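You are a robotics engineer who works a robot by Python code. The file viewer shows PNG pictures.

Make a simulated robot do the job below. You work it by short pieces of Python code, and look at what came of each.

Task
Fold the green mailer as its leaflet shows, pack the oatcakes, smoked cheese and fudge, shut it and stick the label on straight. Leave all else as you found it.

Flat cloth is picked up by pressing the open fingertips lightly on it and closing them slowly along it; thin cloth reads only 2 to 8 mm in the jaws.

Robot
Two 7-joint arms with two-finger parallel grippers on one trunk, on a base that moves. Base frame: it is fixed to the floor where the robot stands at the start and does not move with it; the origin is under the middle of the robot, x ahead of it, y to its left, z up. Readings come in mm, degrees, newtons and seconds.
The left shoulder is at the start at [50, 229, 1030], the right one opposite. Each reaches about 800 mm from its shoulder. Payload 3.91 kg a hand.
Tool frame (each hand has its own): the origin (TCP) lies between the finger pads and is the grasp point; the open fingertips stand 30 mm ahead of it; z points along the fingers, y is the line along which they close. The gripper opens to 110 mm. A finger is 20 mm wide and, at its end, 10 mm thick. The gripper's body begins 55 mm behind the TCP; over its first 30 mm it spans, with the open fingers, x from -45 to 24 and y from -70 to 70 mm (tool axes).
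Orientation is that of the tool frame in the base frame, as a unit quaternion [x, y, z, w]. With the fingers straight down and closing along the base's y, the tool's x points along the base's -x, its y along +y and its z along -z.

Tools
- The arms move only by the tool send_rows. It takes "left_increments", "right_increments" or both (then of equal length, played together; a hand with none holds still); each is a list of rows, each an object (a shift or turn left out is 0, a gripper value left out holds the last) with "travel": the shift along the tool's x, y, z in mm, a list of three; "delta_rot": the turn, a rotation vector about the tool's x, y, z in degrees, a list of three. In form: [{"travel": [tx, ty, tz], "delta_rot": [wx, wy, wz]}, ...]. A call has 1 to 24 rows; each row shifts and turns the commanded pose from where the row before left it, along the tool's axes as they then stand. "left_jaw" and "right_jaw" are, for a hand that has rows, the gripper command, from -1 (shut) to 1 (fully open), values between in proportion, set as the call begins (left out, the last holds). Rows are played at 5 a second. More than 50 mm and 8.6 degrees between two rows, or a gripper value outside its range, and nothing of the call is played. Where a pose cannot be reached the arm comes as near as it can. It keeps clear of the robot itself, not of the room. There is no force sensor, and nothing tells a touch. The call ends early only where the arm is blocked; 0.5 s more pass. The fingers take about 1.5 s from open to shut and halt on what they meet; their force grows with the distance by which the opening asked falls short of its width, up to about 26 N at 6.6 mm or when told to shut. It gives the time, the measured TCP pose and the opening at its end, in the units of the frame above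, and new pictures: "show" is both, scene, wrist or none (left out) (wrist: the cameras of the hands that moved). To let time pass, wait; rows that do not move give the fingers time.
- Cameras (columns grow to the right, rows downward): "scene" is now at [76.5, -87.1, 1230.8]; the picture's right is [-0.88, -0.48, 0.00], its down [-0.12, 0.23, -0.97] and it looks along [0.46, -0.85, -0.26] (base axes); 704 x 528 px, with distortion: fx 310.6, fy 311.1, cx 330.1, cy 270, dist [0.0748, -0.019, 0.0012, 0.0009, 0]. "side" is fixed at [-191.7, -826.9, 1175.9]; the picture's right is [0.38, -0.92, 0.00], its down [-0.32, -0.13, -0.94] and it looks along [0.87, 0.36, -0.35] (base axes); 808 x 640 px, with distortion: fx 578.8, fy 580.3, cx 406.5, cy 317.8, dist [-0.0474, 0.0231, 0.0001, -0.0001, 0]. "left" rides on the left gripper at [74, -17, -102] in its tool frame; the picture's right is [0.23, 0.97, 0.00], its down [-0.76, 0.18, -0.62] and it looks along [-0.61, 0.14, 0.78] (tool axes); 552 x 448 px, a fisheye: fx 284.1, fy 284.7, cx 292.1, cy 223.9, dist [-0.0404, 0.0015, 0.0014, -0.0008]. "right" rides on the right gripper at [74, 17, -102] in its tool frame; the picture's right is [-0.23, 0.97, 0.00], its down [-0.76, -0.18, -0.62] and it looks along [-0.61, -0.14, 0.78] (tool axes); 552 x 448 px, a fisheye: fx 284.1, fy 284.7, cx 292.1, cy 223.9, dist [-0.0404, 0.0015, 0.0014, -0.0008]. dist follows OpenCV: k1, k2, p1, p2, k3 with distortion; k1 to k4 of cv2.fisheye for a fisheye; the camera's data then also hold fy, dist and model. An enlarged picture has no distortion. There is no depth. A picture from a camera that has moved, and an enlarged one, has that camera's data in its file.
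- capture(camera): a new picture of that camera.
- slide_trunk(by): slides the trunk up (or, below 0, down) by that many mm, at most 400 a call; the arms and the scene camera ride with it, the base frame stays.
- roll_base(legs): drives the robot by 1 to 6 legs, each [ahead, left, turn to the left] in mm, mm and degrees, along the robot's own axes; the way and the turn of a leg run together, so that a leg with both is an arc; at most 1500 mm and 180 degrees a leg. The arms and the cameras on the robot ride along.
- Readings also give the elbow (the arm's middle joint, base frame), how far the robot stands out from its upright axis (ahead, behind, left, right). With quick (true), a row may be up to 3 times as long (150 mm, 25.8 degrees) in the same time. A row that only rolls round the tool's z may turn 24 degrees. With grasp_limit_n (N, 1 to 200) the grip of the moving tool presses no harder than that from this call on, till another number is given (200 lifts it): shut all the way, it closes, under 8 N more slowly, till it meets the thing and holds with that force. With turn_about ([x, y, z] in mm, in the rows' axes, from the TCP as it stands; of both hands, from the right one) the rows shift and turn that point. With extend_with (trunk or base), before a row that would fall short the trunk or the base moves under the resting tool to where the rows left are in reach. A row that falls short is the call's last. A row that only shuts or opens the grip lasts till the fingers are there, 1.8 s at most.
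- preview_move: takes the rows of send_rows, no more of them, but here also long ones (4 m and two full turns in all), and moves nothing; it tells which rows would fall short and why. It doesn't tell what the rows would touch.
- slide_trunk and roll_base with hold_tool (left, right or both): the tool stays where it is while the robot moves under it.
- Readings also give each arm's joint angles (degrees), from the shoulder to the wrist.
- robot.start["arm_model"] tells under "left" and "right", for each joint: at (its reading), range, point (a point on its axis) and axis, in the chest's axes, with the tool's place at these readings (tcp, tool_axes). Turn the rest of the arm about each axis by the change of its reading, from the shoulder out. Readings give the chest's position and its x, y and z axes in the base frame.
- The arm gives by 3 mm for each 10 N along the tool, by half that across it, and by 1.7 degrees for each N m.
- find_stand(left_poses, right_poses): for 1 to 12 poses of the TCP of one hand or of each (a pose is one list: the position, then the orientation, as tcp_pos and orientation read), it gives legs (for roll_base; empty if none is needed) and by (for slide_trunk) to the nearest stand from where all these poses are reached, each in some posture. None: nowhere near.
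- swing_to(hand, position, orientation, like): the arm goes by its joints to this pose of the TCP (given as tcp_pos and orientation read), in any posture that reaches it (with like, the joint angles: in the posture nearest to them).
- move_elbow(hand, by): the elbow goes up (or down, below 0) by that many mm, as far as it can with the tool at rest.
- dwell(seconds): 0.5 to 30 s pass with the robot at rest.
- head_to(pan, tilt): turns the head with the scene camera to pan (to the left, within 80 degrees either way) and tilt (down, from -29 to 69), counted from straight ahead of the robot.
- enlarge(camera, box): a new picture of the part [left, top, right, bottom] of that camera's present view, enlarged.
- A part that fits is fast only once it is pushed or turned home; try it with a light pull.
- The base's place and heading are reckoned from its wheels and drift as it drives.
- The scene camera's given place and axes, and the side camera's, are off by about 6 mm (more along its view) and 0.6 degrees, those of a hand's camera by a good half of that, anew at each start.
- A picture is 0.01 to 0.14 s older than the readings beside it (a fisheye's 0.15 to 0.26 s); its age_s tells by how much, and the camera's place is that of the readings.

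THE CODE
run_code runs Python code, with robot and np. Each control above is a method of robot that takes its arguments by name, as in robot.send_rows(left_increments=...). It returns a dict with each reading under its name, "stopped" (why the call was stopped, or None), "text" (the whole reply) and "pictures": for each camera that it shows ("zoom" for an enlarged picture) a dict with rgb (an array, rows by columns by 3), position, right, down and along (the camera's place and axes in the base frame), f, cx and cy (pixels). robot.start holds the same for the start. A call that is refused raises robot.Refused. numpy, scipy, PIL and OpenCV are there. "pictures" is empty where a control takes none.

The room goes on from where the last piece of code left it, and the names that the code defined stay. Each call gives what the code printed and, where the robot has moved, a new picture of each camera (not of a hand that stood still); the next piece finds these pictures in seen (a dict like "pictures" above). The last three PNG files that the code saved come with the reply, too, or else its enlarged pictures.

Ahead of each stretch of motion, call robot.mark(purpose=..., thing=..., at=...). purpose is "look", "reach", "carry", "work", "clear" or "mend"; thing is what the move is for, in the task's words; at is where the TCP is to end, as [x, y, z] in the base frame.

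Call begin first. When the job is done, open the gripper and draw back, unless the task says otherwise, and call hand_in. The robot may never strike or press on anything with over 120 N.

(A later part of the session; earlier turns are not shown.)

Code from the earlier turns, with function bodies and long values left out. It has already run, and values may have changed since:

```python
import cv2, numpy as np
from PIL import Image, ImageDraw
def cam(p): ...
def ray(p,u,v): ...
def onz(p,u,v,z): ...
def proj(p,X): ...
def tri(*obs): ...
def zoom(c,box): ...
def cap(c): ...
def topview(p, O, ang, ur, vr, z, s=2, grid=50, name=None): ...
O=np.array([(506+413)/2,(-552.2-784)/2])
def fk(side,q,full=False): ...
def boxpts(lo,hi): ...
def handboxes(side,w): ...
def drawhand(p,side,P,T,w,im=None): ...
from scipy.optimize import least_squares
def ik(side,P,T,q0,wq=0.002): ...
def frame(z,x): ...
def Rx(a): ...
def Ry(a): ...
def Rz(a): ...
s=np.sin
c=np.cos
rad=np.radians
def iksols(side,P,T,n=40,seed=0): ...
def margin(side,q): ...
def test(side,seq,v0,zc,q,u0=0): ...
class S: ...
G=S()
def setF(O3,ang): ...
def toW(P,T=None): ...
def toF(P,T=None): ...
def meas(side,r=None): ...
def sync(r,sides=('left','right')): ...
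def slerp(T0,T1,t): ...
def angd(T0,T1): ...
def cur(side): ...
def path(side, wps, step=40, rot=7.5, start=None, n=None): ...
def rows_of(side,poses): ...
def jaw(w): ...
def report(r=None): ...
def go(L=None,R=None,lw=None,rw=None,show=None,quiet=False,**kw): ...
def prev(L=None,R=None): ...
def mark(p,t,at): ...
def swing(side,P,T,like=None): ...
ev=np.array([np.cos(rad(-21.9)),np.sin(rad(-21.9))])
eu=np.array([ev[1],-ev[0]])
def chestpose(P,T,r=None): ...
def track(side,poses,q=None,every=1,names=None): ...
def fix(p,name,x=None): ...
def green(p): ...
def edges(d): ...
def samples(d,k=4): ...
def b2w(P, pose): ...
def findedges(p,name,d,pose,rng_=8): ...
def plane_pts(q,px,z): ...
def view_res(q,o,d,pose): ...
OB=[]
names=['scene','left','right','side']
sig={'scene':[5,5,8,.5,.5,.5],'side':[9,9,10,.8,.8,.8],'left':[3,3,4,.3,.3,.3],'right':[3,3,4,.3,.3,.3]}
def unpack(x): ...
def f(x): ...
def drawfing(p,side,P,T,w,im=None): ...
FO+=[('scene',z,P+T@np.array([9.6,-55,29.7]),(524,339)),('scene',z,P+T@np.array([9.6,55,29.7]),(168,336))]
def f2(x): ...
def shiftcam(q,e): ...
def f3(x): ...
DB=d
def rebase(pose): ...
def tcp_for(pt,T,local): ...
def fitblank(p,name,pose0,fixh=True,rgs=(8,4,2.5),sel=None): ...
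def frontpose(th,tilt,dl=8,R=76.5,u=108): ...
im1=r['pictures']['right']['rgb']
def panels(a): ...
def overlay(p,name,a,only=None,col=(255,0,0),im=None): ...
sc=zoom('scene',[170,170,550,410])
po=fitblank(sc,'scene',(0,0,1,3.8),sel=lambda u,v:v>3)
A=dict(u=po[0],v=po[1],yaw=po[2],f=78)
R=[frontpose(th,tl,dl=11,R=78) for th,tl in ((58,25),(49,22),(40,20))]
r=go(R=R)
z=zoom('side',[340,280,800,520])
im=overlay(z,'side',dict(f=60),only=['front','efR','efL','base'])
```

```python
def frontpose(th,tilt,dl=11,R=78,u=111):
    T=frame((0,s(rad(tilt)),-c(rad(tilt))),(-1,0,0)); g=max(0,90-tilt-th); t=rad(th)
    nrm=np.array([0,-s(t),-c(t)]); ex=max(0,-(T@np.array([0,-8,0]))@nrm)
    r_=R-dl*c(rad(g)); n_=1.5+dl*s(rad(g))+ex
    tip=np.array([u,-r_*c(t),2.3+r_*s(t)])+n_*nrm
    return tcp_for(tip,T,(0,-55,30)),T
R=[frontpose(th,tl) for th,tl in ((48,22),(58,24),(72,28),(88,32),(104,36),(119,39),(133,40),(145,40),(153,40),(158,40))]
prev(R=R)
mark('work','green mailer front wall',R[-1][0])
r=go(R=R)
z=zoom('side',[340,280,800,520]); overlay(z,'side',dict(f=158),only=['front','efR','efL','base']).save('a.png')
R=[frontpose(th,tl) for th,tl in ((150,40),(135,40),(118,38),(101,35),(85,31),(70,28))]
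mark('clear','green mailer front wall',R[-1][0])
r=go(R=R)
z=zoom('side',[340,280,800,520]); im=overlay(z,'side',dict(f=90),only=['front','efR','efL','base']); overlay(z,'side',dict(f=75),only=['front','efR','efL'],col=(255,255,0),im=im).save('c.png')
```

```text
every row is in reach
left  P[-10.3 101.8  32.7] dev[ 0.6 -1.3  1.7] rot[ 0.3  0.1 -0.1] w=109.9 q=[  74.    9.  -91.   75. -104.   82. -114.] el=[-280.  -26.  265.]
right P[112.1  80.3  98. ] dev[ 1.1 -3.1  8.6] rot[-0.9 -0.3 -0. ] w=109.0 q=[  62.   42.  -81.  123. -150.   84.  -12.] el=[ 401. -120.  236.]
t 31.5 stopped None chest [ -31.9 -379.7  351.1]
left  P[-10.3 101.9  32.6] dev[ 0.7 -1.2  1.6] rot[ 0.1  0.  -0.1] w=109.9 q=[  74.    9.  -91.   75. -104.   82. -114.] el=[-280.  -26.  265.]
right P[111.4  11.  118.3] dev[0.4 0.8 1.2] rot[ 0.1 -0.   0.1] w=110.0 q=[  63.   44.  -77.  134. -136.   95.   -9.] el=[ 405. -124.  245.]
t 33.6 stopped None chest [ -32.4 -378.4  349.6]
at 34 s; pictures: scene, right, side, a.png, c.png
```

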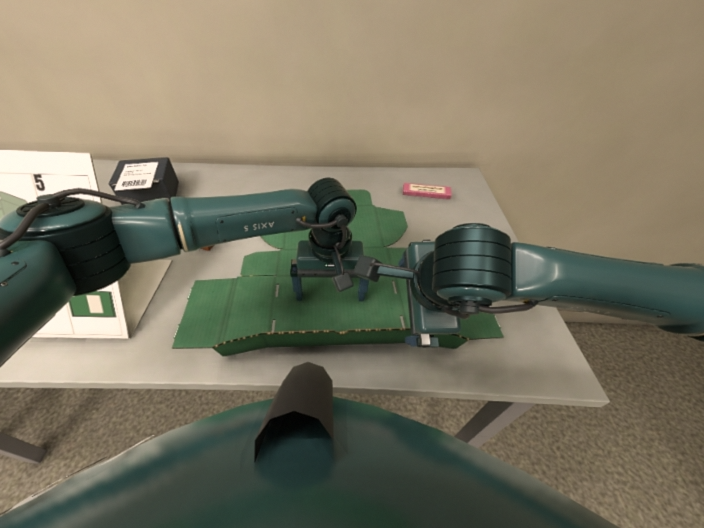

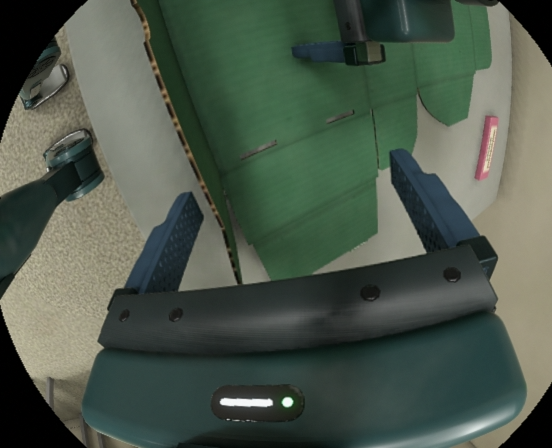

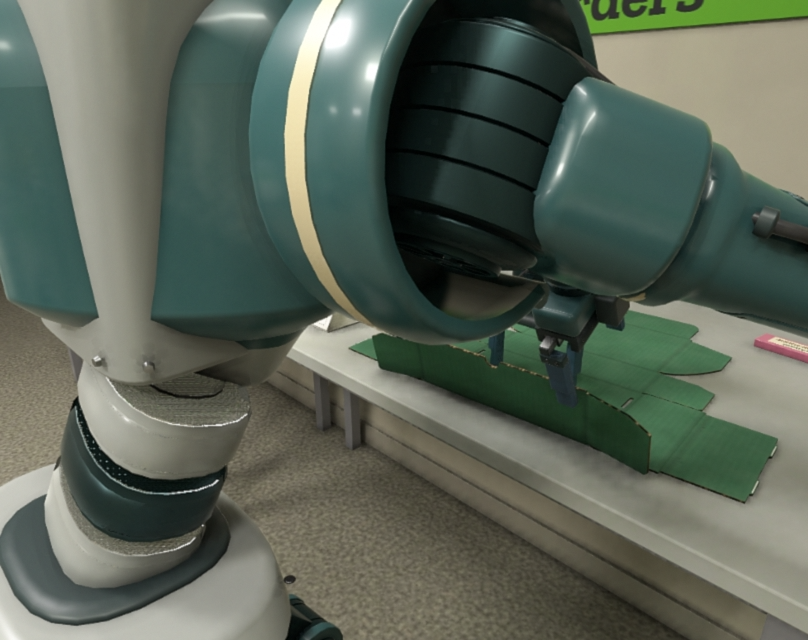

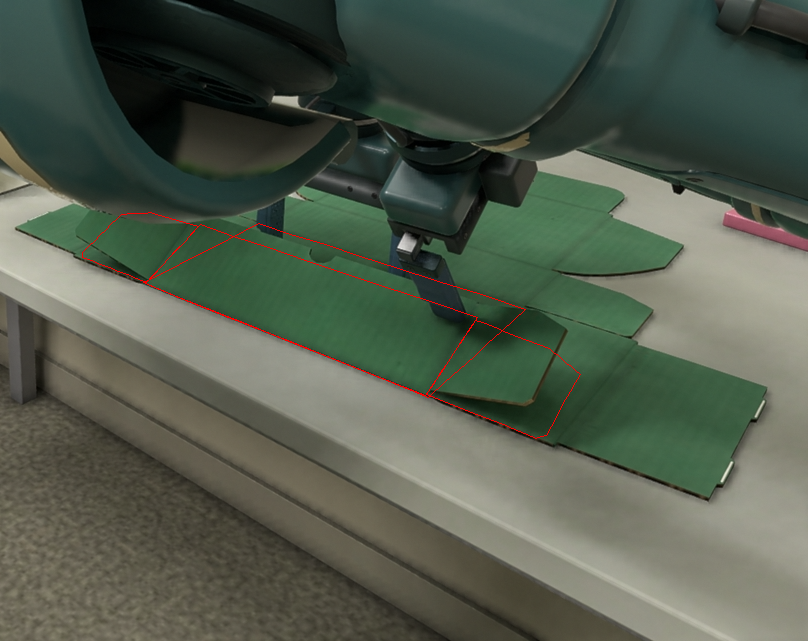

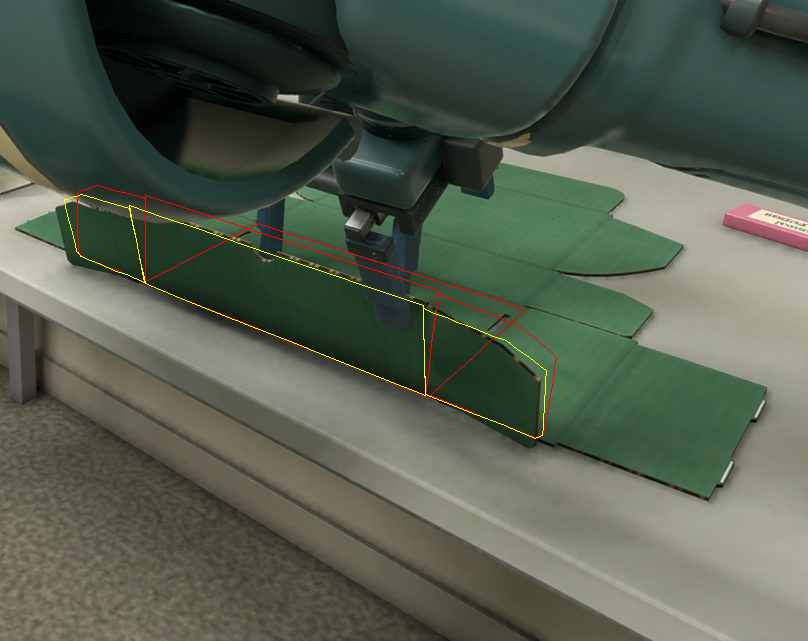

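```python
def handboxes(side,w):
    h=w/2; cy=17 if side=='right' else -17
    return [((-10,h,0),(10,h+10,30)),((-10,-h-10,0),(10,-h,30)),((-11,h,-55),(11,h+14,0)),((-11,-h-14,-55),(11,-h,0)),
       ((-22,-max(60,h+16),-80),(24,max(60,h+16),-55)),((-24,-62,-113),(24,62,-80)),((-45,-20,-100),(-22,30,-55)),((-36,-36,-160),(36,36,-113)),((-45,-45,-235),(45,45,-160)),((62,cy-22,-137),(106,cy+22,-93))]
z=zoom('side',[490,270,650,420]); drawhand(fix(z,'side'),'right',*meas('right'),110).save('a.png')
z=zoom('scene',[270,170,530,365]); im=drawhand(fix(z,'scene'),'right',*meas('right'),110); drawhand(fix(z,'scene'),'left',*meas('left'),110,im).save('b.png')
sc=zoom('scene',[170,170,550,410]); po=fitblank(sc,'scene',(0,0,0,3.8),sel=lambda u,v:v>3)
```

```text
scene 96 [0.8 0.6 0.4 3.8] 0.23
at 34 s; pictures: a.png, b.png
```

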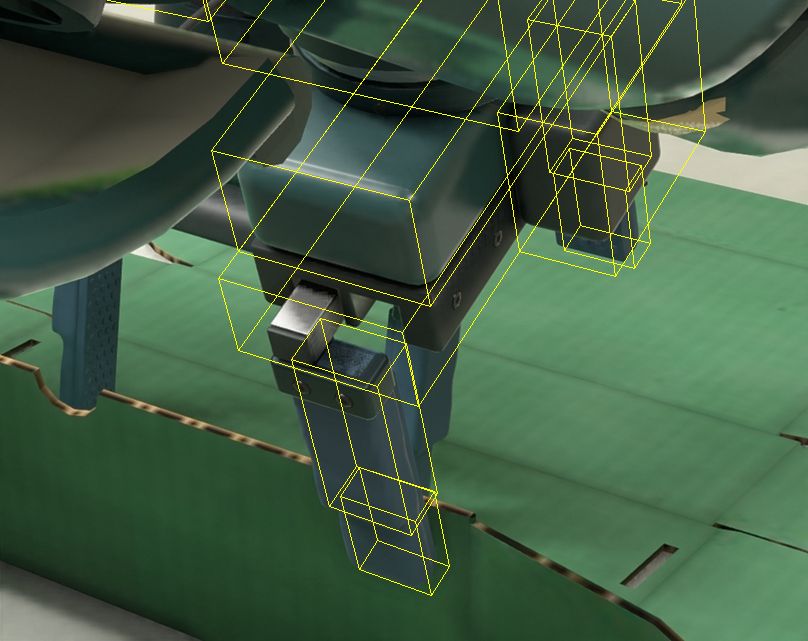

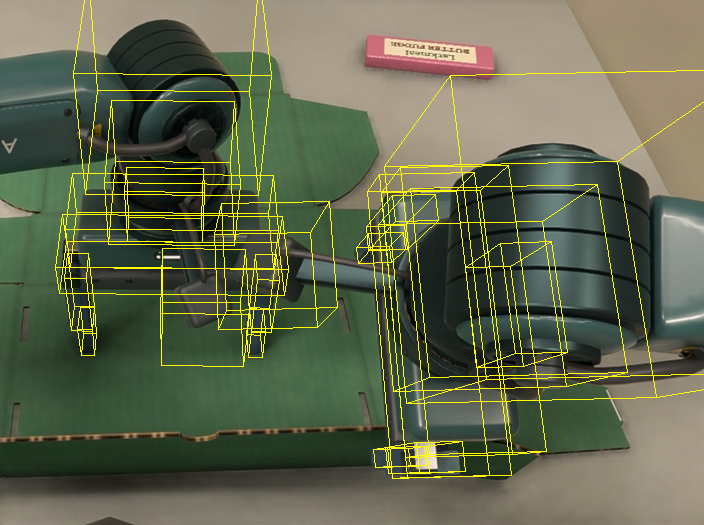

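```python
rebase(po)
HN=['f+','f-','F+','F-','rail','body','conn','neck','wrist','cam']
def handboxes(side,w):
    h=w/2; cy=17 if side=='right' else -17
    return [((-10,h,0),(10,h+10,30)),((-10,-h-10,0),(10,-h,30)),((-11,h,-55),(11,h+14,0)),((-11,-h-14,-55),(11,-h,0)),
       ((-22,-max(58,h+16),-80),(24,max(58,h+16),-55)),((-24,-60,-113),(24,60,-80)),((-45,-38,-100),(-22,38,-57)),((-36,-36,-160),(36,36,-113)),((-46,-46,-236),(46,46,-160)),((64,cy-21,-135),(104,cy+21,-95))]
from matplotlib.path import Path as MPath
```

```text
Traceback (most recent call last):
  File "code29", line 8, in <module>
    from matplotlib.path import Path as MPath
ModuleNotFoundError: No module named 'matplotlib'
at 34 s; pictures: none, as the robot has not moved
```

```python
def polypts(P,h=5):
    out=[]
    for i in range(1,len(P)-1):
        a,b,c_=P[0],P[i],P[i+1]; n=int(max(np.linalg.norm(b-a),np.linalg.norm(c_-a),np.linalg.norm(b-c_))/h)+1
        I,J=np.meshgrid(np.arange(n+1),np.arange(n+1)); m=I+J<=n
        out.append(a+np.outer(I[m]/n,b-a)+np.outer(J[m]/n,c_-a))
    return np.vstack(out)
def sdbox(Q,lo,hi):
    d_=np.maximum(np.array(lo)-Q,Q-np.array(hi)); return np.linalg.norm(np.maximum(d_,0),axis=1)+np.minimum(d_.max(1),0)
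def handpts(side,P,T,w):
    out=[]
    for lo,hi in handboxes(side,w):
        g=np.stack(np.meshgrid(*[np.linspace(lo[i],hi[i],max(2,int((hi[i]-lo[i])/10)+1)) for i in range(3)]),-1).reshape(-1,3); out.append(g@T.T+P)
    return out
def clear(side,P,T,w,a,other=None,lim=6,extra=None):
    msg=[]; HB=handboxes(side,w); obs={k:polypts(v) for k,v in panels(a).items() if k[0]!='M'} if a is not None else {}
    if other is not None: obs['OTHER']=np.vstack(handpts(*other))
    if extra: obs.update(extra)
    for k,X in obs.items():
        Q=(X-P)@T
        ds=[sdbox(Q,lo,hi).min()-1.5 for lo,hi in HB]
        for n,dd in zip(HN,ds):
            if dd<lim: msg.append(f'{n}/{k}:{dd:.0f}')
    for n,(lo,hi) in zip(HN,HB):
        zmin=(boxpts(lo,hi)@T.T+P)[:,2].min()-0.8
        if zmin<lim: msg.append(f'{n}/table:{zmin:.1f}')
    return ' '.join(msg)
D=DB['D']; WE=122.2; EL=DB['E']-WE
def earframe(th,al,b,sg=1):
    # back wall at th, ear at al; tool points to the ear's hinge, leaning b toward the wall's foot
    M=panels(dict(b=th,ebR=al))['MebR']; ee,er,en=M[:3,0],M[:3,1],M[:3,2]
    off=c(rad(b))*ee+s(rad(b))*er
    return M,frame(-off,er)
def earpinch(th,al,b=8,x=30,r=48,w=3):
    M,T=earframe(th,al,b); pt=(M@np.array([x,r,-1.5,1]))[:3]
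    return tcp_for(pt,T,(0,w/2,30)),T
def scoop(al,tilt,w=50,v=D+52,R=EL-1.5,dz=0):
    T=frame((-s(rad(tilt)),0,-c(rad(tilt))),(0,1,0)); a=rad(al)
    tip=np.array([WE+R*c(a)+1.2*s(a),v,2.3+R*s(a)-1.2*c(a)+dz]); return tcp_for(tip,T,(0,w/2,30)),T
TH=[(0,35),(10,35),(20,34),(30,33),(40,31),(50,29),(60,25),(70,18),(80,9),(90,0),(100,-5),(110,-10),(120,-15),(130,-20),(140,-25),(148,-28)]
Lp=('left',*cur('left'),110)
for th,al in TH:
    P,T=earpinch(th,al); print(th,al,P.round(0),clear('right',P,T,3,dict(f=76,b=th,ebR=al),Lp if th<95 else None,lim=12))
P0,T0=cur('right')
sp=scoop(0,5.5)
seq=path('right',[(P0+[5,0,40],T0),(sp[0]+[6,0,30],sp[1]),sp,scoop(25,50),earpinch(0,35,w=50)])+[earpinch(*x) for x in TH]
track('right',seq,every=3)
```

```text
0 35 [171. 216.  37.] f+/ebR:-0 f-/ebR:-0 F+/ebR:-0 F-/ebR:-0 f+/table:8.5
10 35 [171. 209.  45.] f+/ebR:-0 f-/ebR:-0 F+/ebR:-0 F-/ebR:-0
20 34 [172. 201.  52.] f+/ebR:-0 f-/ebR:-0 F+/ebR:-0 F-/ebR:-0
30 33 [172. 192.  57.] f+/ebR:-0 f-/ebR:-0 F+/ebR:-0 F-/ebR:-0
40 31 [173. 184.  59.] f+/ebR:-0 f-/ebR:-0 F+/ebR:-0 F-/ebR:-0
50 29 [174. 175.  61.] f+/ebR:-0 f-/ebR:-0 F+/ebR:-0 F-/ebR:-0
60 25 [176. 168.  60.] f+/ebR:-0 f-/ebR:-0 F+/ebR:-0 F-/ebR:-0
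70 18 [179. 164.  58.] f+/ebR:-0 f-/ebR:-0 F+/ebR:-0 F-/ebR:-0
80 9 [181. 163.  55.] f+/ebR:0 f-/ebR:-0 F+/ebR:-0 F-/ebR:-0
90 0 [182. 164.  54.] f+/ebR:-0 f-/ebR:-0 F+/ebR:-0 F-/ebR:-0
100 -5 [182. 160.  55.] f+/ebR:-0 f-/ebR:-0 F+/ebR:-0 F-/ebR:-0 conn/iR:9
110 -10 [181. 155.  55.] f+/ebR:-0 f-/ebR:-0 F+/ebR:-0 F-/ebR:-0 conn/iR:8 conn/table:10.6
120 -15 [180. 151.  55.] f+/ebR:-0 f-/ebR:-0 F+/ebR:-0 F-/ebR:-0 conn/iR:10
130 -20 [178. 146.  55.] f+/ebR:-0 f-/ebR:-0 F+/ebR:-0 F-/ebR:-0
140 -25 [176. 140.  55.] f+/ebR:-0 f-/ebR:-0 F+/ebR:-0 F-/ebR:-0
148 -28 [175. 134.  54.] f+/ebR:-0 f-/ebR:-0 F+/ebR:-0 F-/ebR:-0
0 0.0 [  65.   44.  -75.  134. -132.   97.   -9.] margin 10
3 0.0 [  66.   43.  -70.  126. -127.   98.   -3.] margin 17
6 0.0 [  64.   39.  -67.  110. -123.   97.    6.] margin 18
9 0.0 [  63.   34.  -64.   93. -120.   96.   14.] margin 19
12 0.0 [  64.   27.  -60.   72. -118.   94.   21.] margin 21
15 0.0 [  64.   20.  -59.   51. -117.   89.   23.] margin 26
18 0.0 [  61.   24.  -47.   48. -102.   87.   11.] margin 28
21 0.0 [ 60.  23. -36.  35. -88.  91.  -3.] margin 24
23 6.2 [ 69.  11. -39.   8. -87.  95. -17.] margin 6
24 12.5 [ 68.  12. -40.   8. -86.  94. -19.] margin 6
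27 0.0 [ 45.  29. -31.  58. -83.  78. -21.] margin 37
30 0.0 [ 31.  30. -20.  69. -76.  71. -52.] margin 44
33 0.0 [  46.   22.  -19.   34.  -71.   98. -103.] margin 17
36 0.0 [  50.   21.  -23.   32.  -76.  104. -135.] margin 11
39 0.0 [  42.   27.  -24.   56.  -82.   97. -150.] margin 18
at 34 s; pictures: none, as the robot has not moved
```

```python
hov=sp[0]+[7,0,26]
R=path('right',[(P0+[4,0,36],T0,20),(hov+[0,-45,6],sp[1],25)])
for P,T in R[::2]: print(P.round(0),clear('right',P,T,80,dict(f=76,efR=-10),Lp,lim=8))
mark('reach','green mailer right back ear',hov)
r=go(R=R,rw=50)
r=robot.roll_base(legs=[[45,0,0]],hold_tool='left'); G.last=r; print(r['stopped'],r['robot x, y, heading']); sync(r,('right',)); report()
sc=zoom('scene',[170,190,570,420]); po=fitblank(sc,'scene',(0,0,0,3.8),sel=lambda u,v:v>3)
for n in ('left','right'): fitblank(cap(n),n,po,sel=lambda u,v:v>3)
```

```text
[112.   9. 135.] f-/front:6
[119.  21. 146.] 
[130.  46. 133.] cam/OTHER:-3
[140.  71. 119.] 
[151.  96. 106.] 
[161. 121.  92.] 
[172. 146.  79.] 
[182. 171.  65.] 
left  P[-10.4 101.4  32.6] dev[ 0.7 -1.2  1.6] rot[ 0.1  0.  -0.1] w=109.9 q=[  74.    9.  -91.   75. -104.   83. -114.] el=[-281.  -25.  265.]
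right P[183.9 171.8  67.8] dev[1.9 1.2 2.4] rot[-0.1 -0.1  0.1] w=50.4 q=[  62.   30.  -58.   72. -114.   94.   32.] el=[346. -92. 232.]
t 37.2 stopped None chest [ -35.7 -378.8  348.4]
None [150.4, -540.6, -20.6]
left  P[-10.1 101.3  32.7] dev[ 0.9 -1.3  1.7] rot[ 0.   0.  -0.1] w=109.8 q=[  74.   13.  -92.   87. -106.   84. -105.] el=[-297.   23.  264.]
right P[185.9 216.3  67.9] dev[0. 0. 0.] rot[0. 0. 0.] w=50.4 q=[  62.   30.  -58.   72. -114.   94.   32.] el=[349. -47. 229.]
t 38.8 stopped None chest [ -34.1 -333.7  348.4]
scene 100 [0.3 0.1 0.  3.8] 0.2
left 42 [ 0.4 -1.1  0.2  3.8] 0.53
right 21 [ 3.9  3.4 -0.2  3.8] 0.92
at 39 s; pictures: scene, right, side, 082_zoom.png
```

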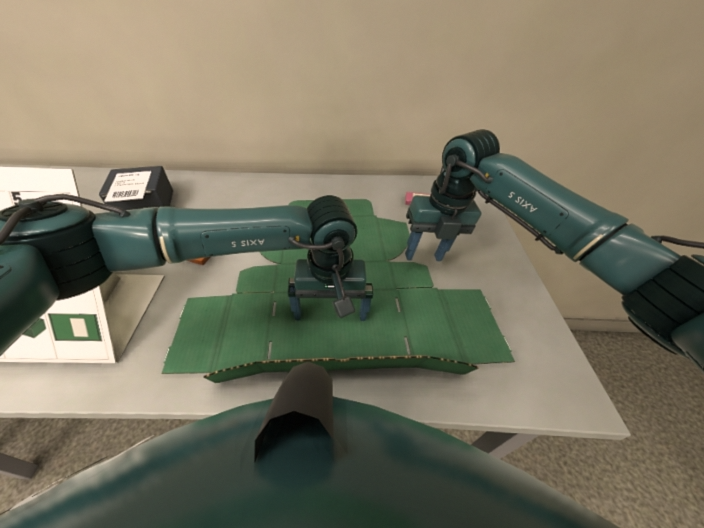

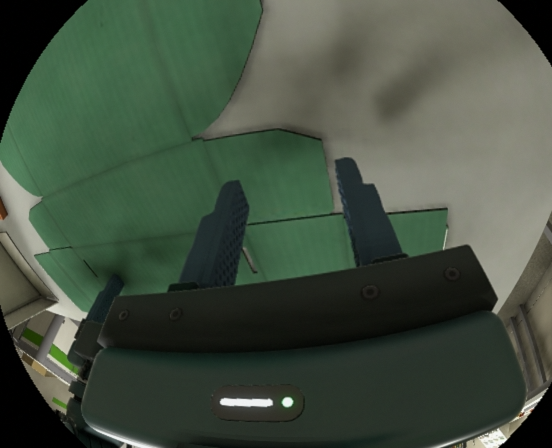

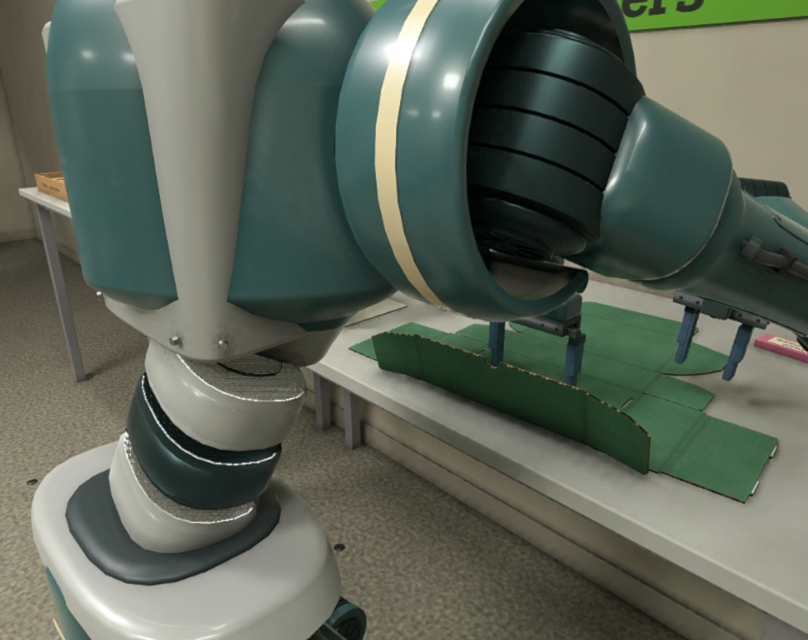

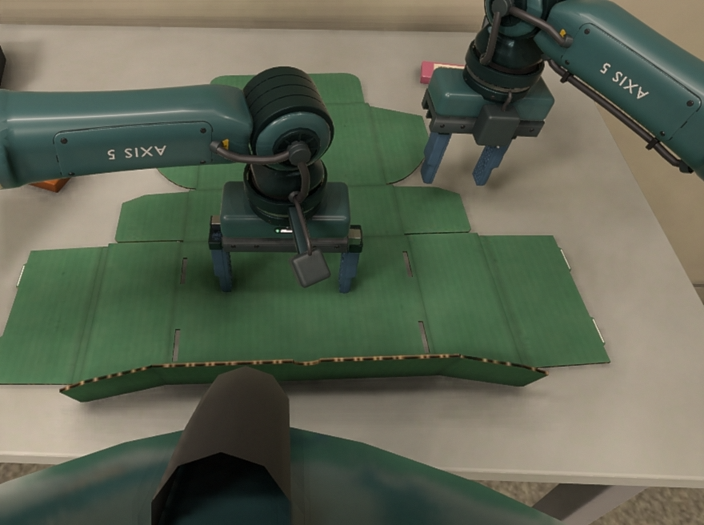

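```python
rc=cap('right'); q=fix(rc,'right'); P,T=meas('right')
im=topview(q,G.O,G.ang,(90,300),(130,330),803.8,s=4,grid=10,name='a.png')
z=zoom('scene',[380,215,470,300]); im=overlay(z,'scene',dict(u=.3,f=76)); drawfing(fix(z,'scene'),'right',P,T,50.4,im).save('b.png')
z=zoom('right',[200,120,400,260]); im=overlay(z,'right',dict(u=.3,f=76)); drawfing(fix(z,'right'),'right',P,T,50.4,im).save('c.png')
```

```text
at 39 s; pictures: a.png, b.png, c.png
```

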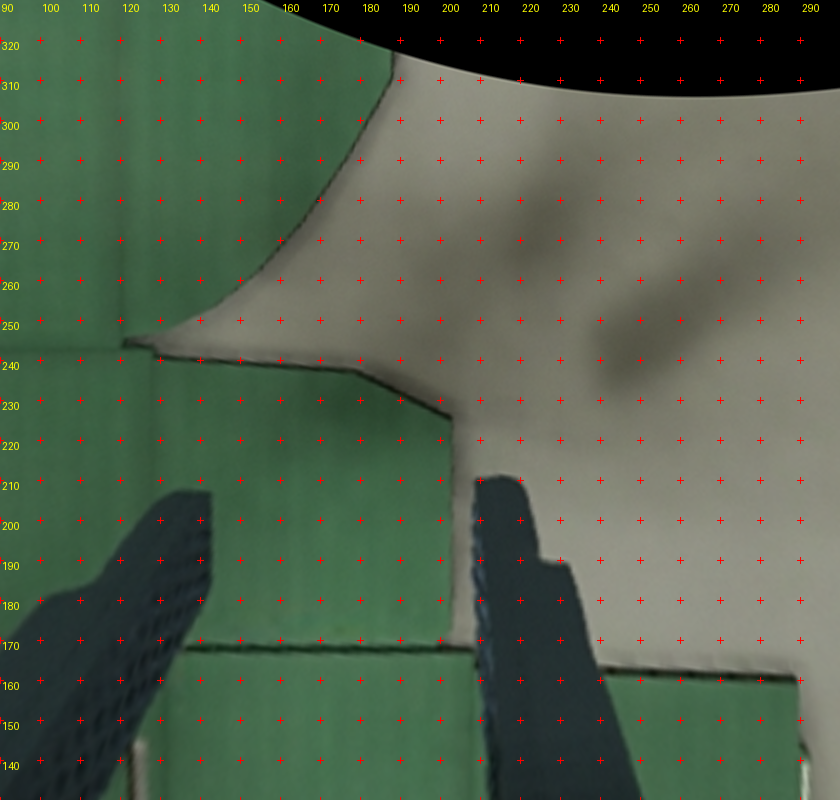

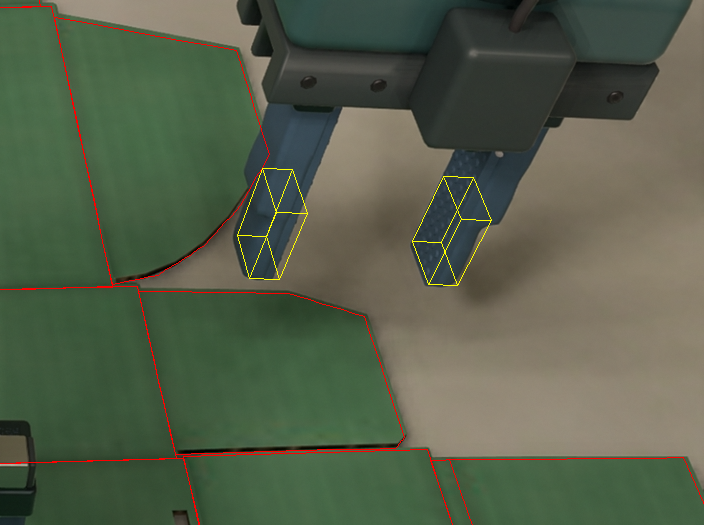

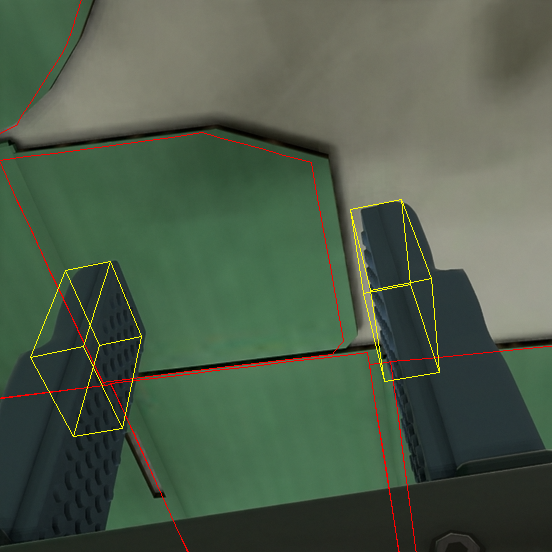

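```python
rr=robot.capture(camera='right'); print(rr.keys())
p=rr['pictures']['right']; P,T=meas('right')
print(T.T@(p['position']-P),T.T@p['right'],T.T@p['down'],T.T@p['along'])
for n,p_,m in G.views:
    if n=='right': print(m[1].T@(p_['position']-m[0]),(m[1].T@p_['right']).round(4).tolist(),(m[1].T@p_['along']).round(4).tolist())
print((T.T@p['right']).round(4).tolist(),(T.T@p['along']).round(4).tolist())
z=zoom('right',[200,120,400,260]); print(z['position']-p['position'],z['right']-p['right'],z['f'],z['cx'],z['cy'])
drawfing(fix(p,'right'),'right',P,T,50.4).resize((1104,896)).save('a.png')
```

```text
dict_keys(['stopped', 'text', 'taken', 'pictures'])
[  72.84   18.1  -101.75] [-0.23  0.97  0.  ] [-0.76 -0.18 -0.62] [-0.61 -0.14  0.78]
[  76.03   16.25 -102.98] [-0.2275, 0.9738, 0.0034] [-0.606, -0.1444, 0.7822]
[  72.63   16.07 -102.71] [-0.2277, 0.9737, -0.0007] [-0.6067, -0.1413, 0.7822]
[-0.2291, 0.9734, 0.0009] [-0.6074, -0.1437, 0.7813]
[0. 0. 0.] [0. 0. 0.] 706.0 251.7 372.3
at 39 s; pictures: a.png
```

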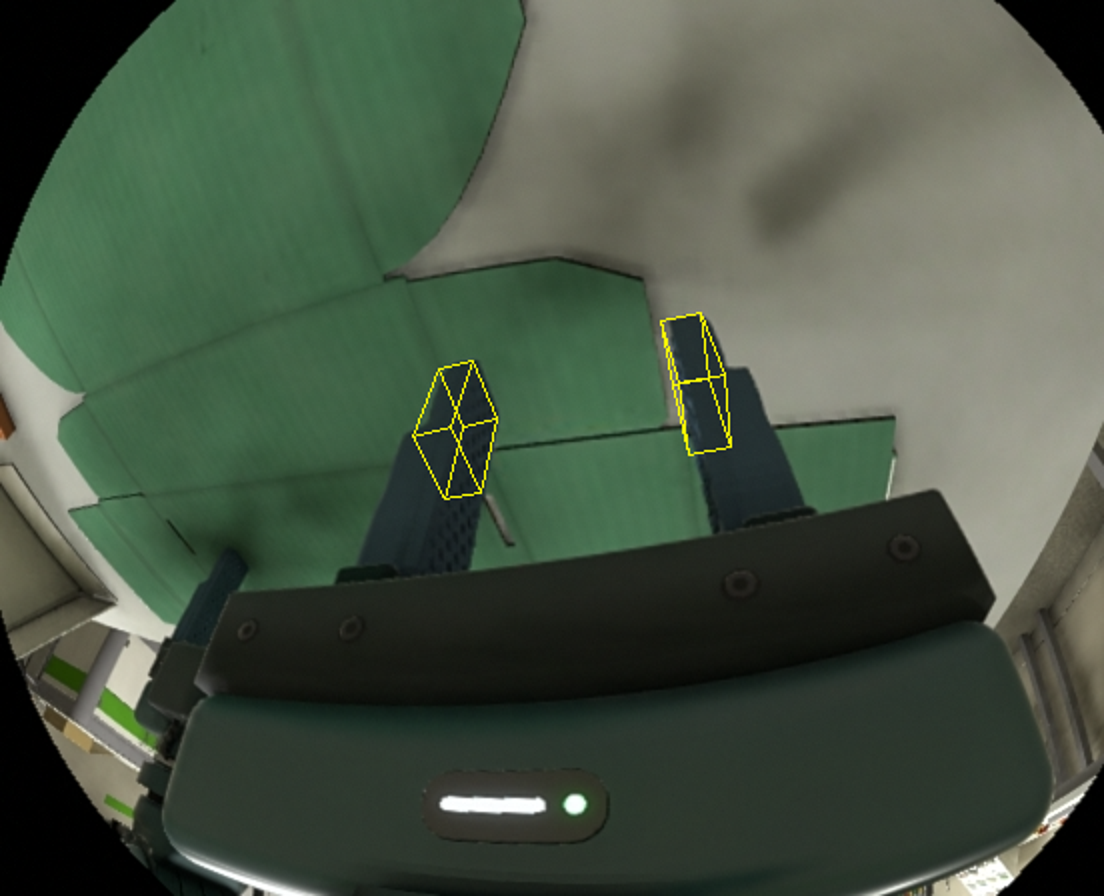

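```python
def mount(side):
    sg=1 if side=='right' else -1
    al=np.array([-0.6067,-0.1425*sg,0.782]); al/=np.linalg.norm(al); rt=np.array([-0.2283*sg,0.9736,0.0]); rt-=al*(rt@al); rt/=np.linalg.norm(rt)
    return np.array([74,17*sg,-102.]),rt,np.cross(al,rt),al
def tie(p,side,PT):
    P,T=PT; m=mount(side); q=dict(p); q['position']=P+T@m[0]; q['right'],q['down'],q['along']=T@m[1],T@m[2],T@m[3]; return q
def zoom(c_,box):
    p=robot.enlarge(camera=c_,box=[int(b) for b in box])['pictures']['zoom']
    return tie(p,c_,meas(c_)) if c_ in('left','right') else p
def cap(c_):
    p=robot.capture(camera=c_)['pictures'][c_]
    return tie(p,c_,meas(c_)) if c_ in('left','right') else p
V=[(n,tie(p,n,m) if m else p,o,0) for (n,p,m),o in zip(G.views,OB)]
for n,p in (('scene',sc),('left',cap('left')),('right',cap('right'))):
    pz=fitblank(p,n,(0.3,0.1,0,3.8),sel=lambda u,v:v>3); o=findedges(p,n,DB,pz,3); Pp,_=samples(DB); o=o[[Pp[int(i)][1]>3 for i in o[:,0]]]; V.append((n,p,o,1))
ID=(np.zeros(3),np.eye(3)); FO2=[]
loc=[(-1,1),(-1,-1),(1,1),(1,-1)]*2
for (n,z_,X,px),(sy,sx) in zip(FO[:8],loc): FO2.append((n,tie(z_,n,ID),np.array([9.6*sx,55*sy,29.7]),px))
FO2+=FO[8:]
zr_=robot.enlarge(camera='right',box=[200,120,400,260])['pictures']['zoom']
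FO2+=[('right',tie(zr_,'right',ID),np.array([9.6,25.2,29.7]),(361,208)),('right',tie(zr_,'right',ID),np.array([9.6,-25.2,29.7]),(118,262))]
b0=np.r_[toF(np.array([*(O-7*eu-4*ev),800]))[:2]+[1.6,-3.5],-21.4+.34-G.ang]
hv=[i for i,v in enumerate(V) if v[0] in('left','right')]
def unp(x): 
    cr={n:x[6*i:6*i+6] for i,n in enumerate(names)}; return cr,[np.r_[x[24:27],x[30]],np.r_[x[27:30],x[30]]],x[31],x[32:].reshape(-1,6)
def f4(x):
    cr,ps,scl,ex=unp(x); res=[]; d={k:v*(1+scl/1000) for k,v in DB.items()}
    for i,(n,p,o,k) in enumerate(V):
        q=fix(p,n,cr[n])
        if i in hv: q=shiftcam(q,ex[hv.index(i)])
        res.append(view_res(q,o,d,ps[k])/(1.0 if n!='side' else 3))
    for n in names: res.append(cr[n]/sig[n])
    res.append((ex/[1,1,.7,.15,.15,.15]).ravel()); res.append([(x[30]-3.2)/.7,scl/10])
    for n,z_,X,px in FO2:
        q=fix(z_,n,cr[n]); dist=(X-q['position'])@q['along']; res.append((proj(q,X)[0]-px)*dist/q['f']/0.3)
    return np.concatenate(res)
x0=np.r_[np.concatenate([G.corr[n] for n in names]),b0,0.3,0.1,0,3.5,0,np.zeros(6*len(hv))]
s4=least_squares(f4,x0,loss='soft_l1',f_scale=2)
cr,ps,scl,ex=unp(s4.x); print(cr,ps,scl)
for i,e in zip(hv,ex): print(V[i][0],(e[:3]@G.R).round(1),(e[3:]@G.R).round(2))
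print((s4.fun[-24:]*.3).round(1))
```

```text
scene 100 [ 0.3  0.1 -0.   3.8] 0.2
left 68 [ 2.  -1.7  0.1  3.8] 0.34
right 25 [ 3.5  5.5 -0.1  3.8] 0.98
{'scene': array([ 4.91,  3.33,  0.92,  0.14, -0.  , -0.  ]), 'left': array([-3.05, -2.11, -4.98,  0.03,  0.26, -0.11]), 'right': array([ 1.45, -2.19, -0.1 , -0.1 ,  0.01, -0.1 ]), 'side': array([ 2.2 ,  4.55,  2.66, -0.15, -0.91, -0.09])} [array([-15.28,  -2.28,  -2.4 ,   1.66]), array([ 0.54,  0.76, -0.05,  1.66])] 4.532461757940736
left [-1.5  0.2  0.3] [0.11 0.06 0.02]
right [-0.5  0.   0. ] [0.01 0.07 0.02]
left [-1.   0.8  1.5] [0.08 0.15 0.08]
right [-1.7 -0.8  0.4] [-0.14  0.04  0.08]
left [-0.3  0.  -0.3] [ 0.05  0.07 -0.09]
left [-1.3  1.5  0.8] [-0.01  0.1   0.05]
right [-0.5  0.6  0.1] [-0.02  0.08 -0.04]
[-0.  -0.   0.   0.1 -0.3 -0.3 -0.1 -0.3 -0.  -0.   0.3 -0.  -0.  -0.1
  0.1  0.4 -0.1 -0.3 -0.6 -0.  -0.5  0.3  0.3 -0.5]
at 39 s; pictures: 093_zoom.png
```

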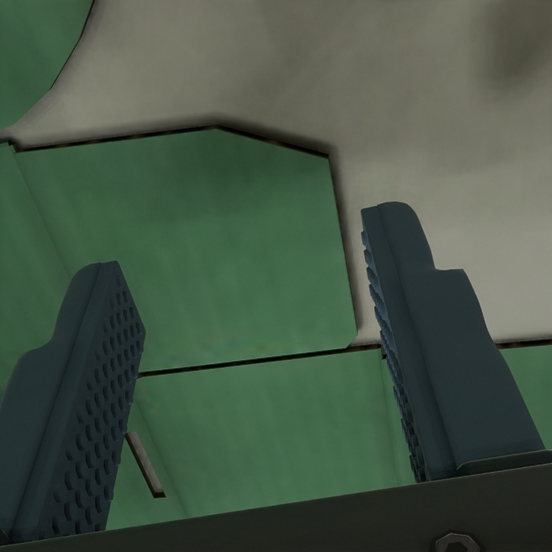

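```python
G.corr=cr; DB={k:v*(1+scl/1000) for k,v in DB.items()}
rebase(ps[1]); G.O[2]-=1.6
import inspect
def panels(a):
    d=DB; D=d['D']; t=2.3; out={}
    g=lambda k:a.get(k,0)
    def H(R_,p): M=np.eye(4);M[:3,:3]=R_;M[:3,3]=p;return M
    def put(n,M,poly): out[n]=(np.c_[np.array(poly,float),np.zeros(len(poly)),np.ones(len(poly))]@M.T)[:,:3]; out['M'+n]=M
    B=H(Rz(g('yaw')),[g('u'),g('v'),t+g('z')]); W=125.2; We=122.4; E=d['E']-We; Hh=d['H']
    put('base',B,[(-W,0),(W,0),(W,D),(-W,D)])
    Mf=B@H(Rx(-g('f')),[0,0,0]); put('front',Mf,[(-We,0),(We,0),(We,-Hh),(-We,-Hh)])
    Mb=B@H(Rx(g('b')),[0,D,0]); put('back',Mb,[(-We,0),(We,0),(We,Hh),(-We,Hh)])
    Ml=Mb@H(Rx(g('l')),[0,Hh,0]); Lw=114; put('lid',Ml,[(-Lw,0),(Lw,0),(Lw,d['Ld']),(-Lw,d['Ld'])])
    Mt=Ml@H(Rx(g('t')),[0,d['Ld'],0]); Tw=d['Tw']; Tk=d['Tk']; put('tuck',Mt,[(-Tw,0),(Tw,0),(Tw,Tk-20),(Tw-6,Tk-6),(Tw-20,Tk),(-Tw+20,Tk),(-Tw+6,Tk-6),(-Tw,Tk-20)])
    for sg,n in ((1,'R'),(-1,'L')):
        m=lambda P:[(sg*x,y) for x,y in P]
        put('ef'+n,Mf@H(Ry(-sg*g('ef'+n)),[sg*We,0,0]),m([(0,-1.5),(E-4,-1.5),(E,-6),(E,-60),(E-24,-72),(0,-75)]))
        put('eb'+n,Mb@H(Ry(-sg*g('eb'+n)),[sg*We,0,0]),m([(0,1.5),(E-4,1.5),(E,6),(E,60),(E-24,72),(0,75)]))
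        Mo=B@H(Ry(-sg*g('o'+n)),[sg*W,0,0]); put('o'+n,Mo,m([(0,-.5),(80.2,-.5),(80.2,D+.5),(0,D+.5)]))
        Ms=Mo@H(Ry(-sg*g('s'+n)),[sg*80.2,0,0]); put('s'+n,Ms,m([(0,4),(6.2,4),(6.2,D-4),(0,D-4)]))
        Mi=Ms@H(Ry(-sg*g('i'+n)),[sg*6.2,0,0]); put('i'+n,Mi,m([(0,4),(76.5,6),(76.5,D-6),(0,D-4)]))
        put('d'+n,Ml@H(Ry(-sg*g('d'+n)),[sg*Lw,0,0]),m([(0,1),(17,5),(36,19),(53,39),(69.8,66),(69.8,127),(0,151)]))
    return out
D=DB['D']; WE=122.4; EL=DB['E']-WE
def scoop(al,tilt,w=50.4,v=D+46,R=EL-1.5,dz=0):
    T=frame((-s(rad(tilt)),0,-c(rad(tilt))),(0,1,0)); a=rad(al)
    tip=np.array([WE+R*c(a)+1.0*s(a),v,2.3+R*s(a)-1.0*c(a)+dz]); return tcp_for(tip,T,(0,w/2,30)),T
def tipof(side,loc): 
    P,T=toF(*meas(side)); return P+T@np.array(loc,float)
PL,TLc=cur('left'); print(PL)
p1=scoop(0,5.5,R=EL+5,dz=-2)
R=path('right',[(p1[0]+[0,0,10],p1[1],15),(p1[0],p1[1],3.5)])
mark('reach','green mailer right back ear',p1[0])
r=go(L=path('left',[((PL[0],PL[1],30),TLc,1)]),R=R)
print(tipof('right',(0,25.2,30)))
z=zoom('right',[290,130,410,250]); im=overlay(z,'right',dict(f=76)); drawfing(fix(z,'right'),'right',*meas('right'),50.4,im).save('c.png')
z=zoom('side',[670,370,750,430]); Image.fromarray(z['rgb']).save('b.png')
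```

```text
[-11.7  101.84  32.6 ]
left  P[-10.8 100.4  34.2] dev[ 0.9 -1.5  4.2] rot[ 0.1  0.  -0.1] w=109.8 q=[  74.   12.  -92.   87. -106.   83. -105.] el=[-298.   22.  266.]
right P[182.1 210.1  34.4] dev[-0.2 -0.2  2.8] rot[-0.  -0.3  0.2] w=50.4 q=[  59.   29.  -60.   71. -115.   91.   32.] el=[342. -56. 216.]
t 40.1 stopped None chest [ -34.7 -335.4  349.7]
[204.45 210.11   2.23]
at 40 s; pictures: scene, right, side, c.png, b.png
```

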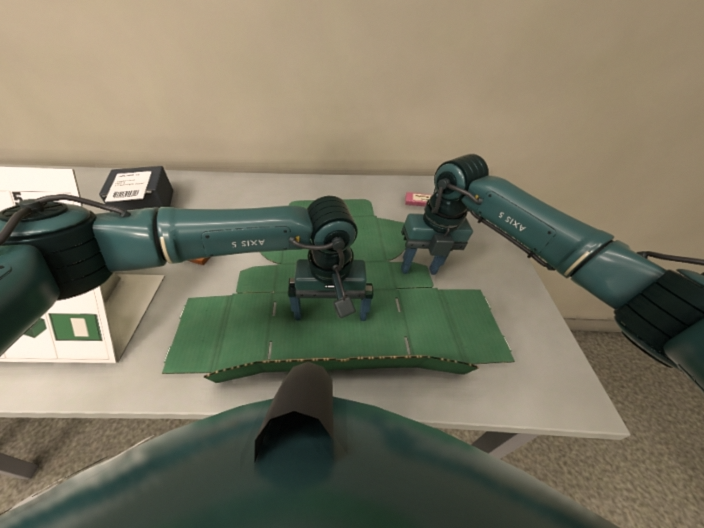

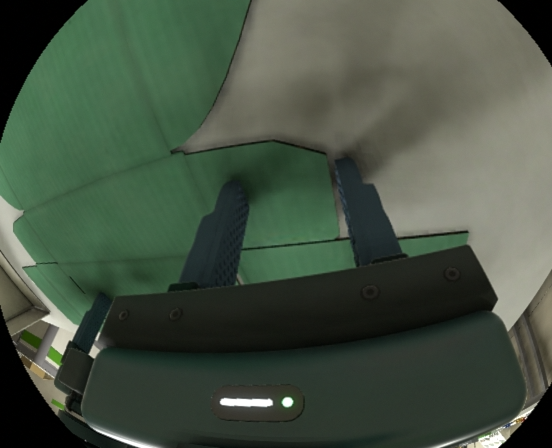

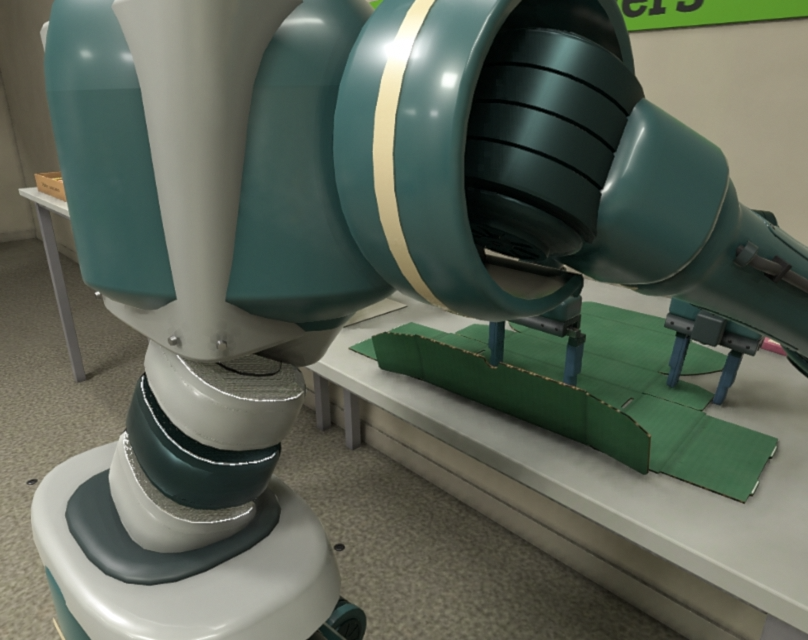

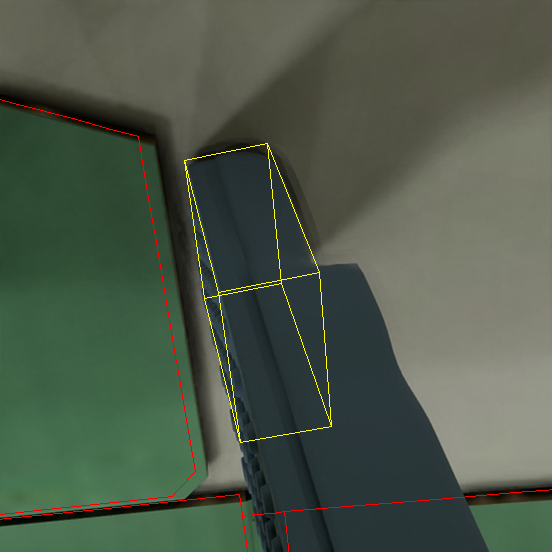

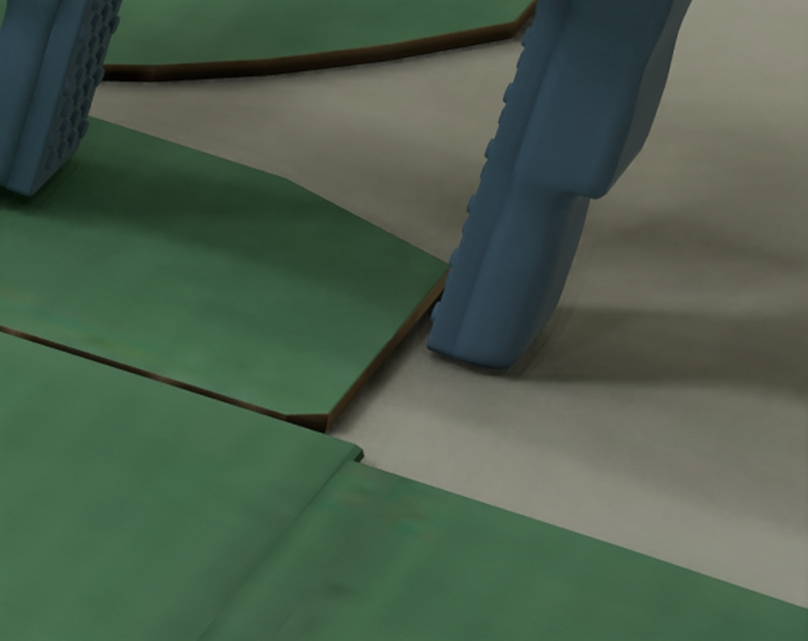

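```python
R=[scoop(0,5.5,R=EL+4,dz=0),scoop(0,5.5,R=EL+1.5),scoop(0,5.5,R=EL-0.2)]
R+=[scoop(al,tl,R=EL-0.2-min(al,15)/15*1.2) for al,tl in ((1.5,5.5),(4,7),(7,11),(11,17),(15,24),(19,31),(23,38),(26,45))]
prev(R=R)
mark('work','green mailer right back ear',R[-1][0])
r=go(R=R)
z=zoom('side',[620,300,800,440]); Image.fromarray(z['rgb']).save('b.png')
```

```text
every row is in reach
left  P[-10.6 100.2  34.2] dev[ 1.  -1.6  4.2] rot[ 0.  0. -0.] w=109.7 q=[  74.   12.  -92.   87. -106.   84. -105.] el=[-298.   22.  266.]
right P[194.8 210.6  73.4] dev[ 0.6  0.3 -0.2] rot[0.1 0.1 0. ] w=50.4 q=[ 50.  35. -40.  64. -85.  86.  11.] el=[371. -86. 195.]
t 42.8 stopped None chest [ -34.5 -334.8  349.5]
at 43 s; pictures: scene, right, side, b.png
```

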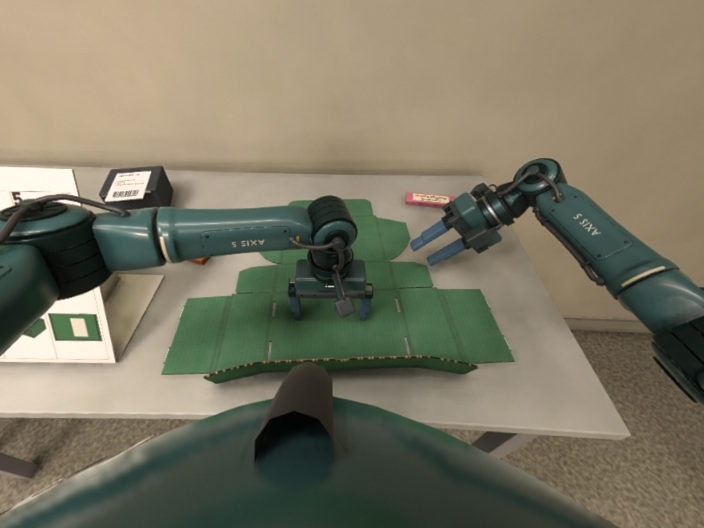

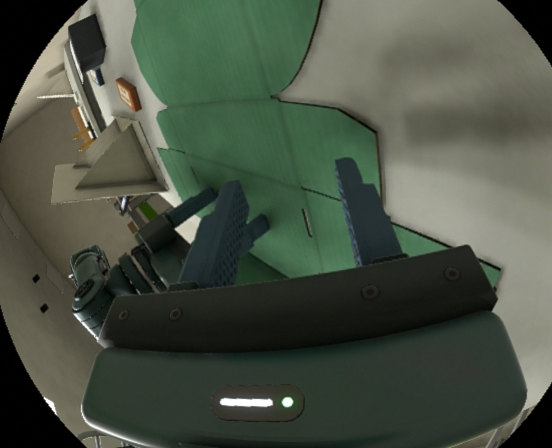

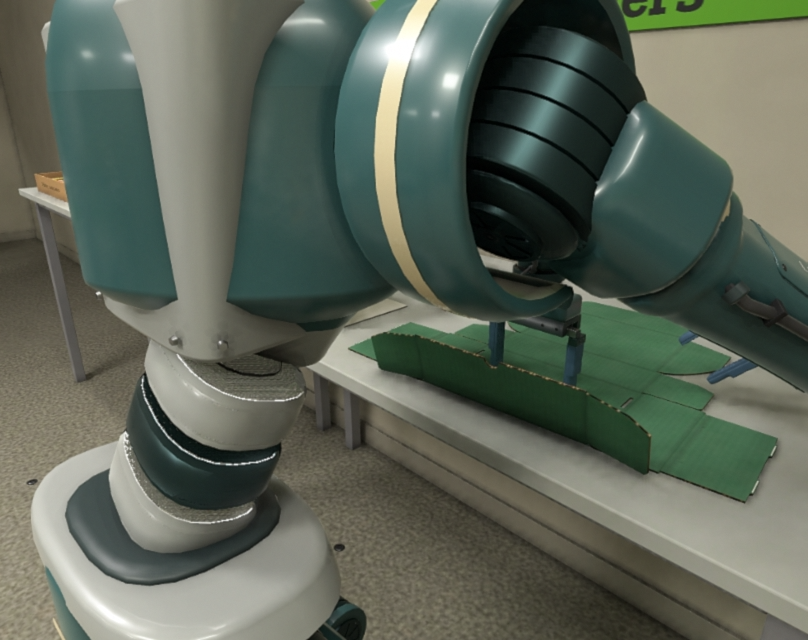

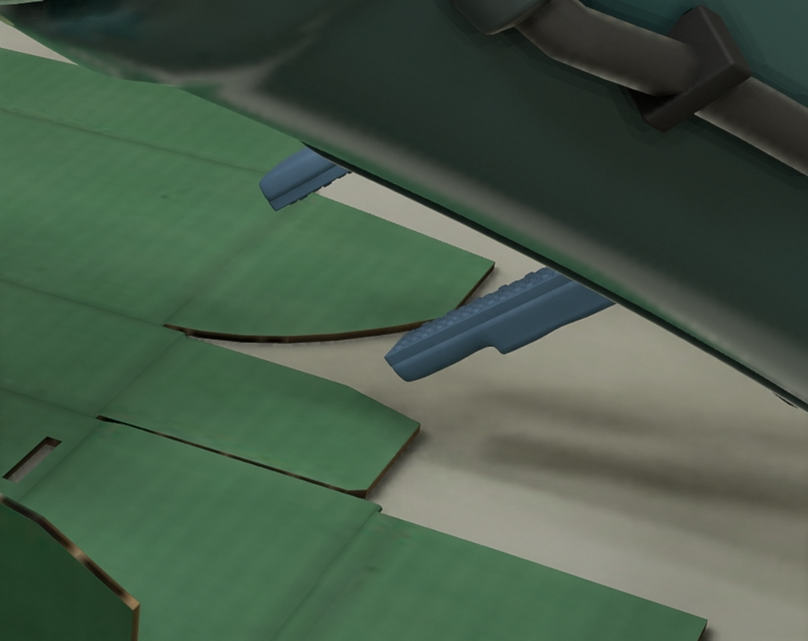

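```python
sc=zoom('scene',[170,190,570,420]); po=fitblank(sc,'scene',(0,0,0,3.8),sel=lambda u,v:v>3)
pr=fitblank(cap('right'),'right',(0,0,0,3.8),sel=lambda u,v:v>3)
z=zoom('side',[670,370,750,430]); Image.fromarray(z['rgb']).save('b.png')
```

```text
scene 99 [-0.2 -0.5  0.2  3.8] 0.27
right 27 [-0.8 -0.9  0.1  3.8] 0.5
at 43 s; pictures: b.png
```

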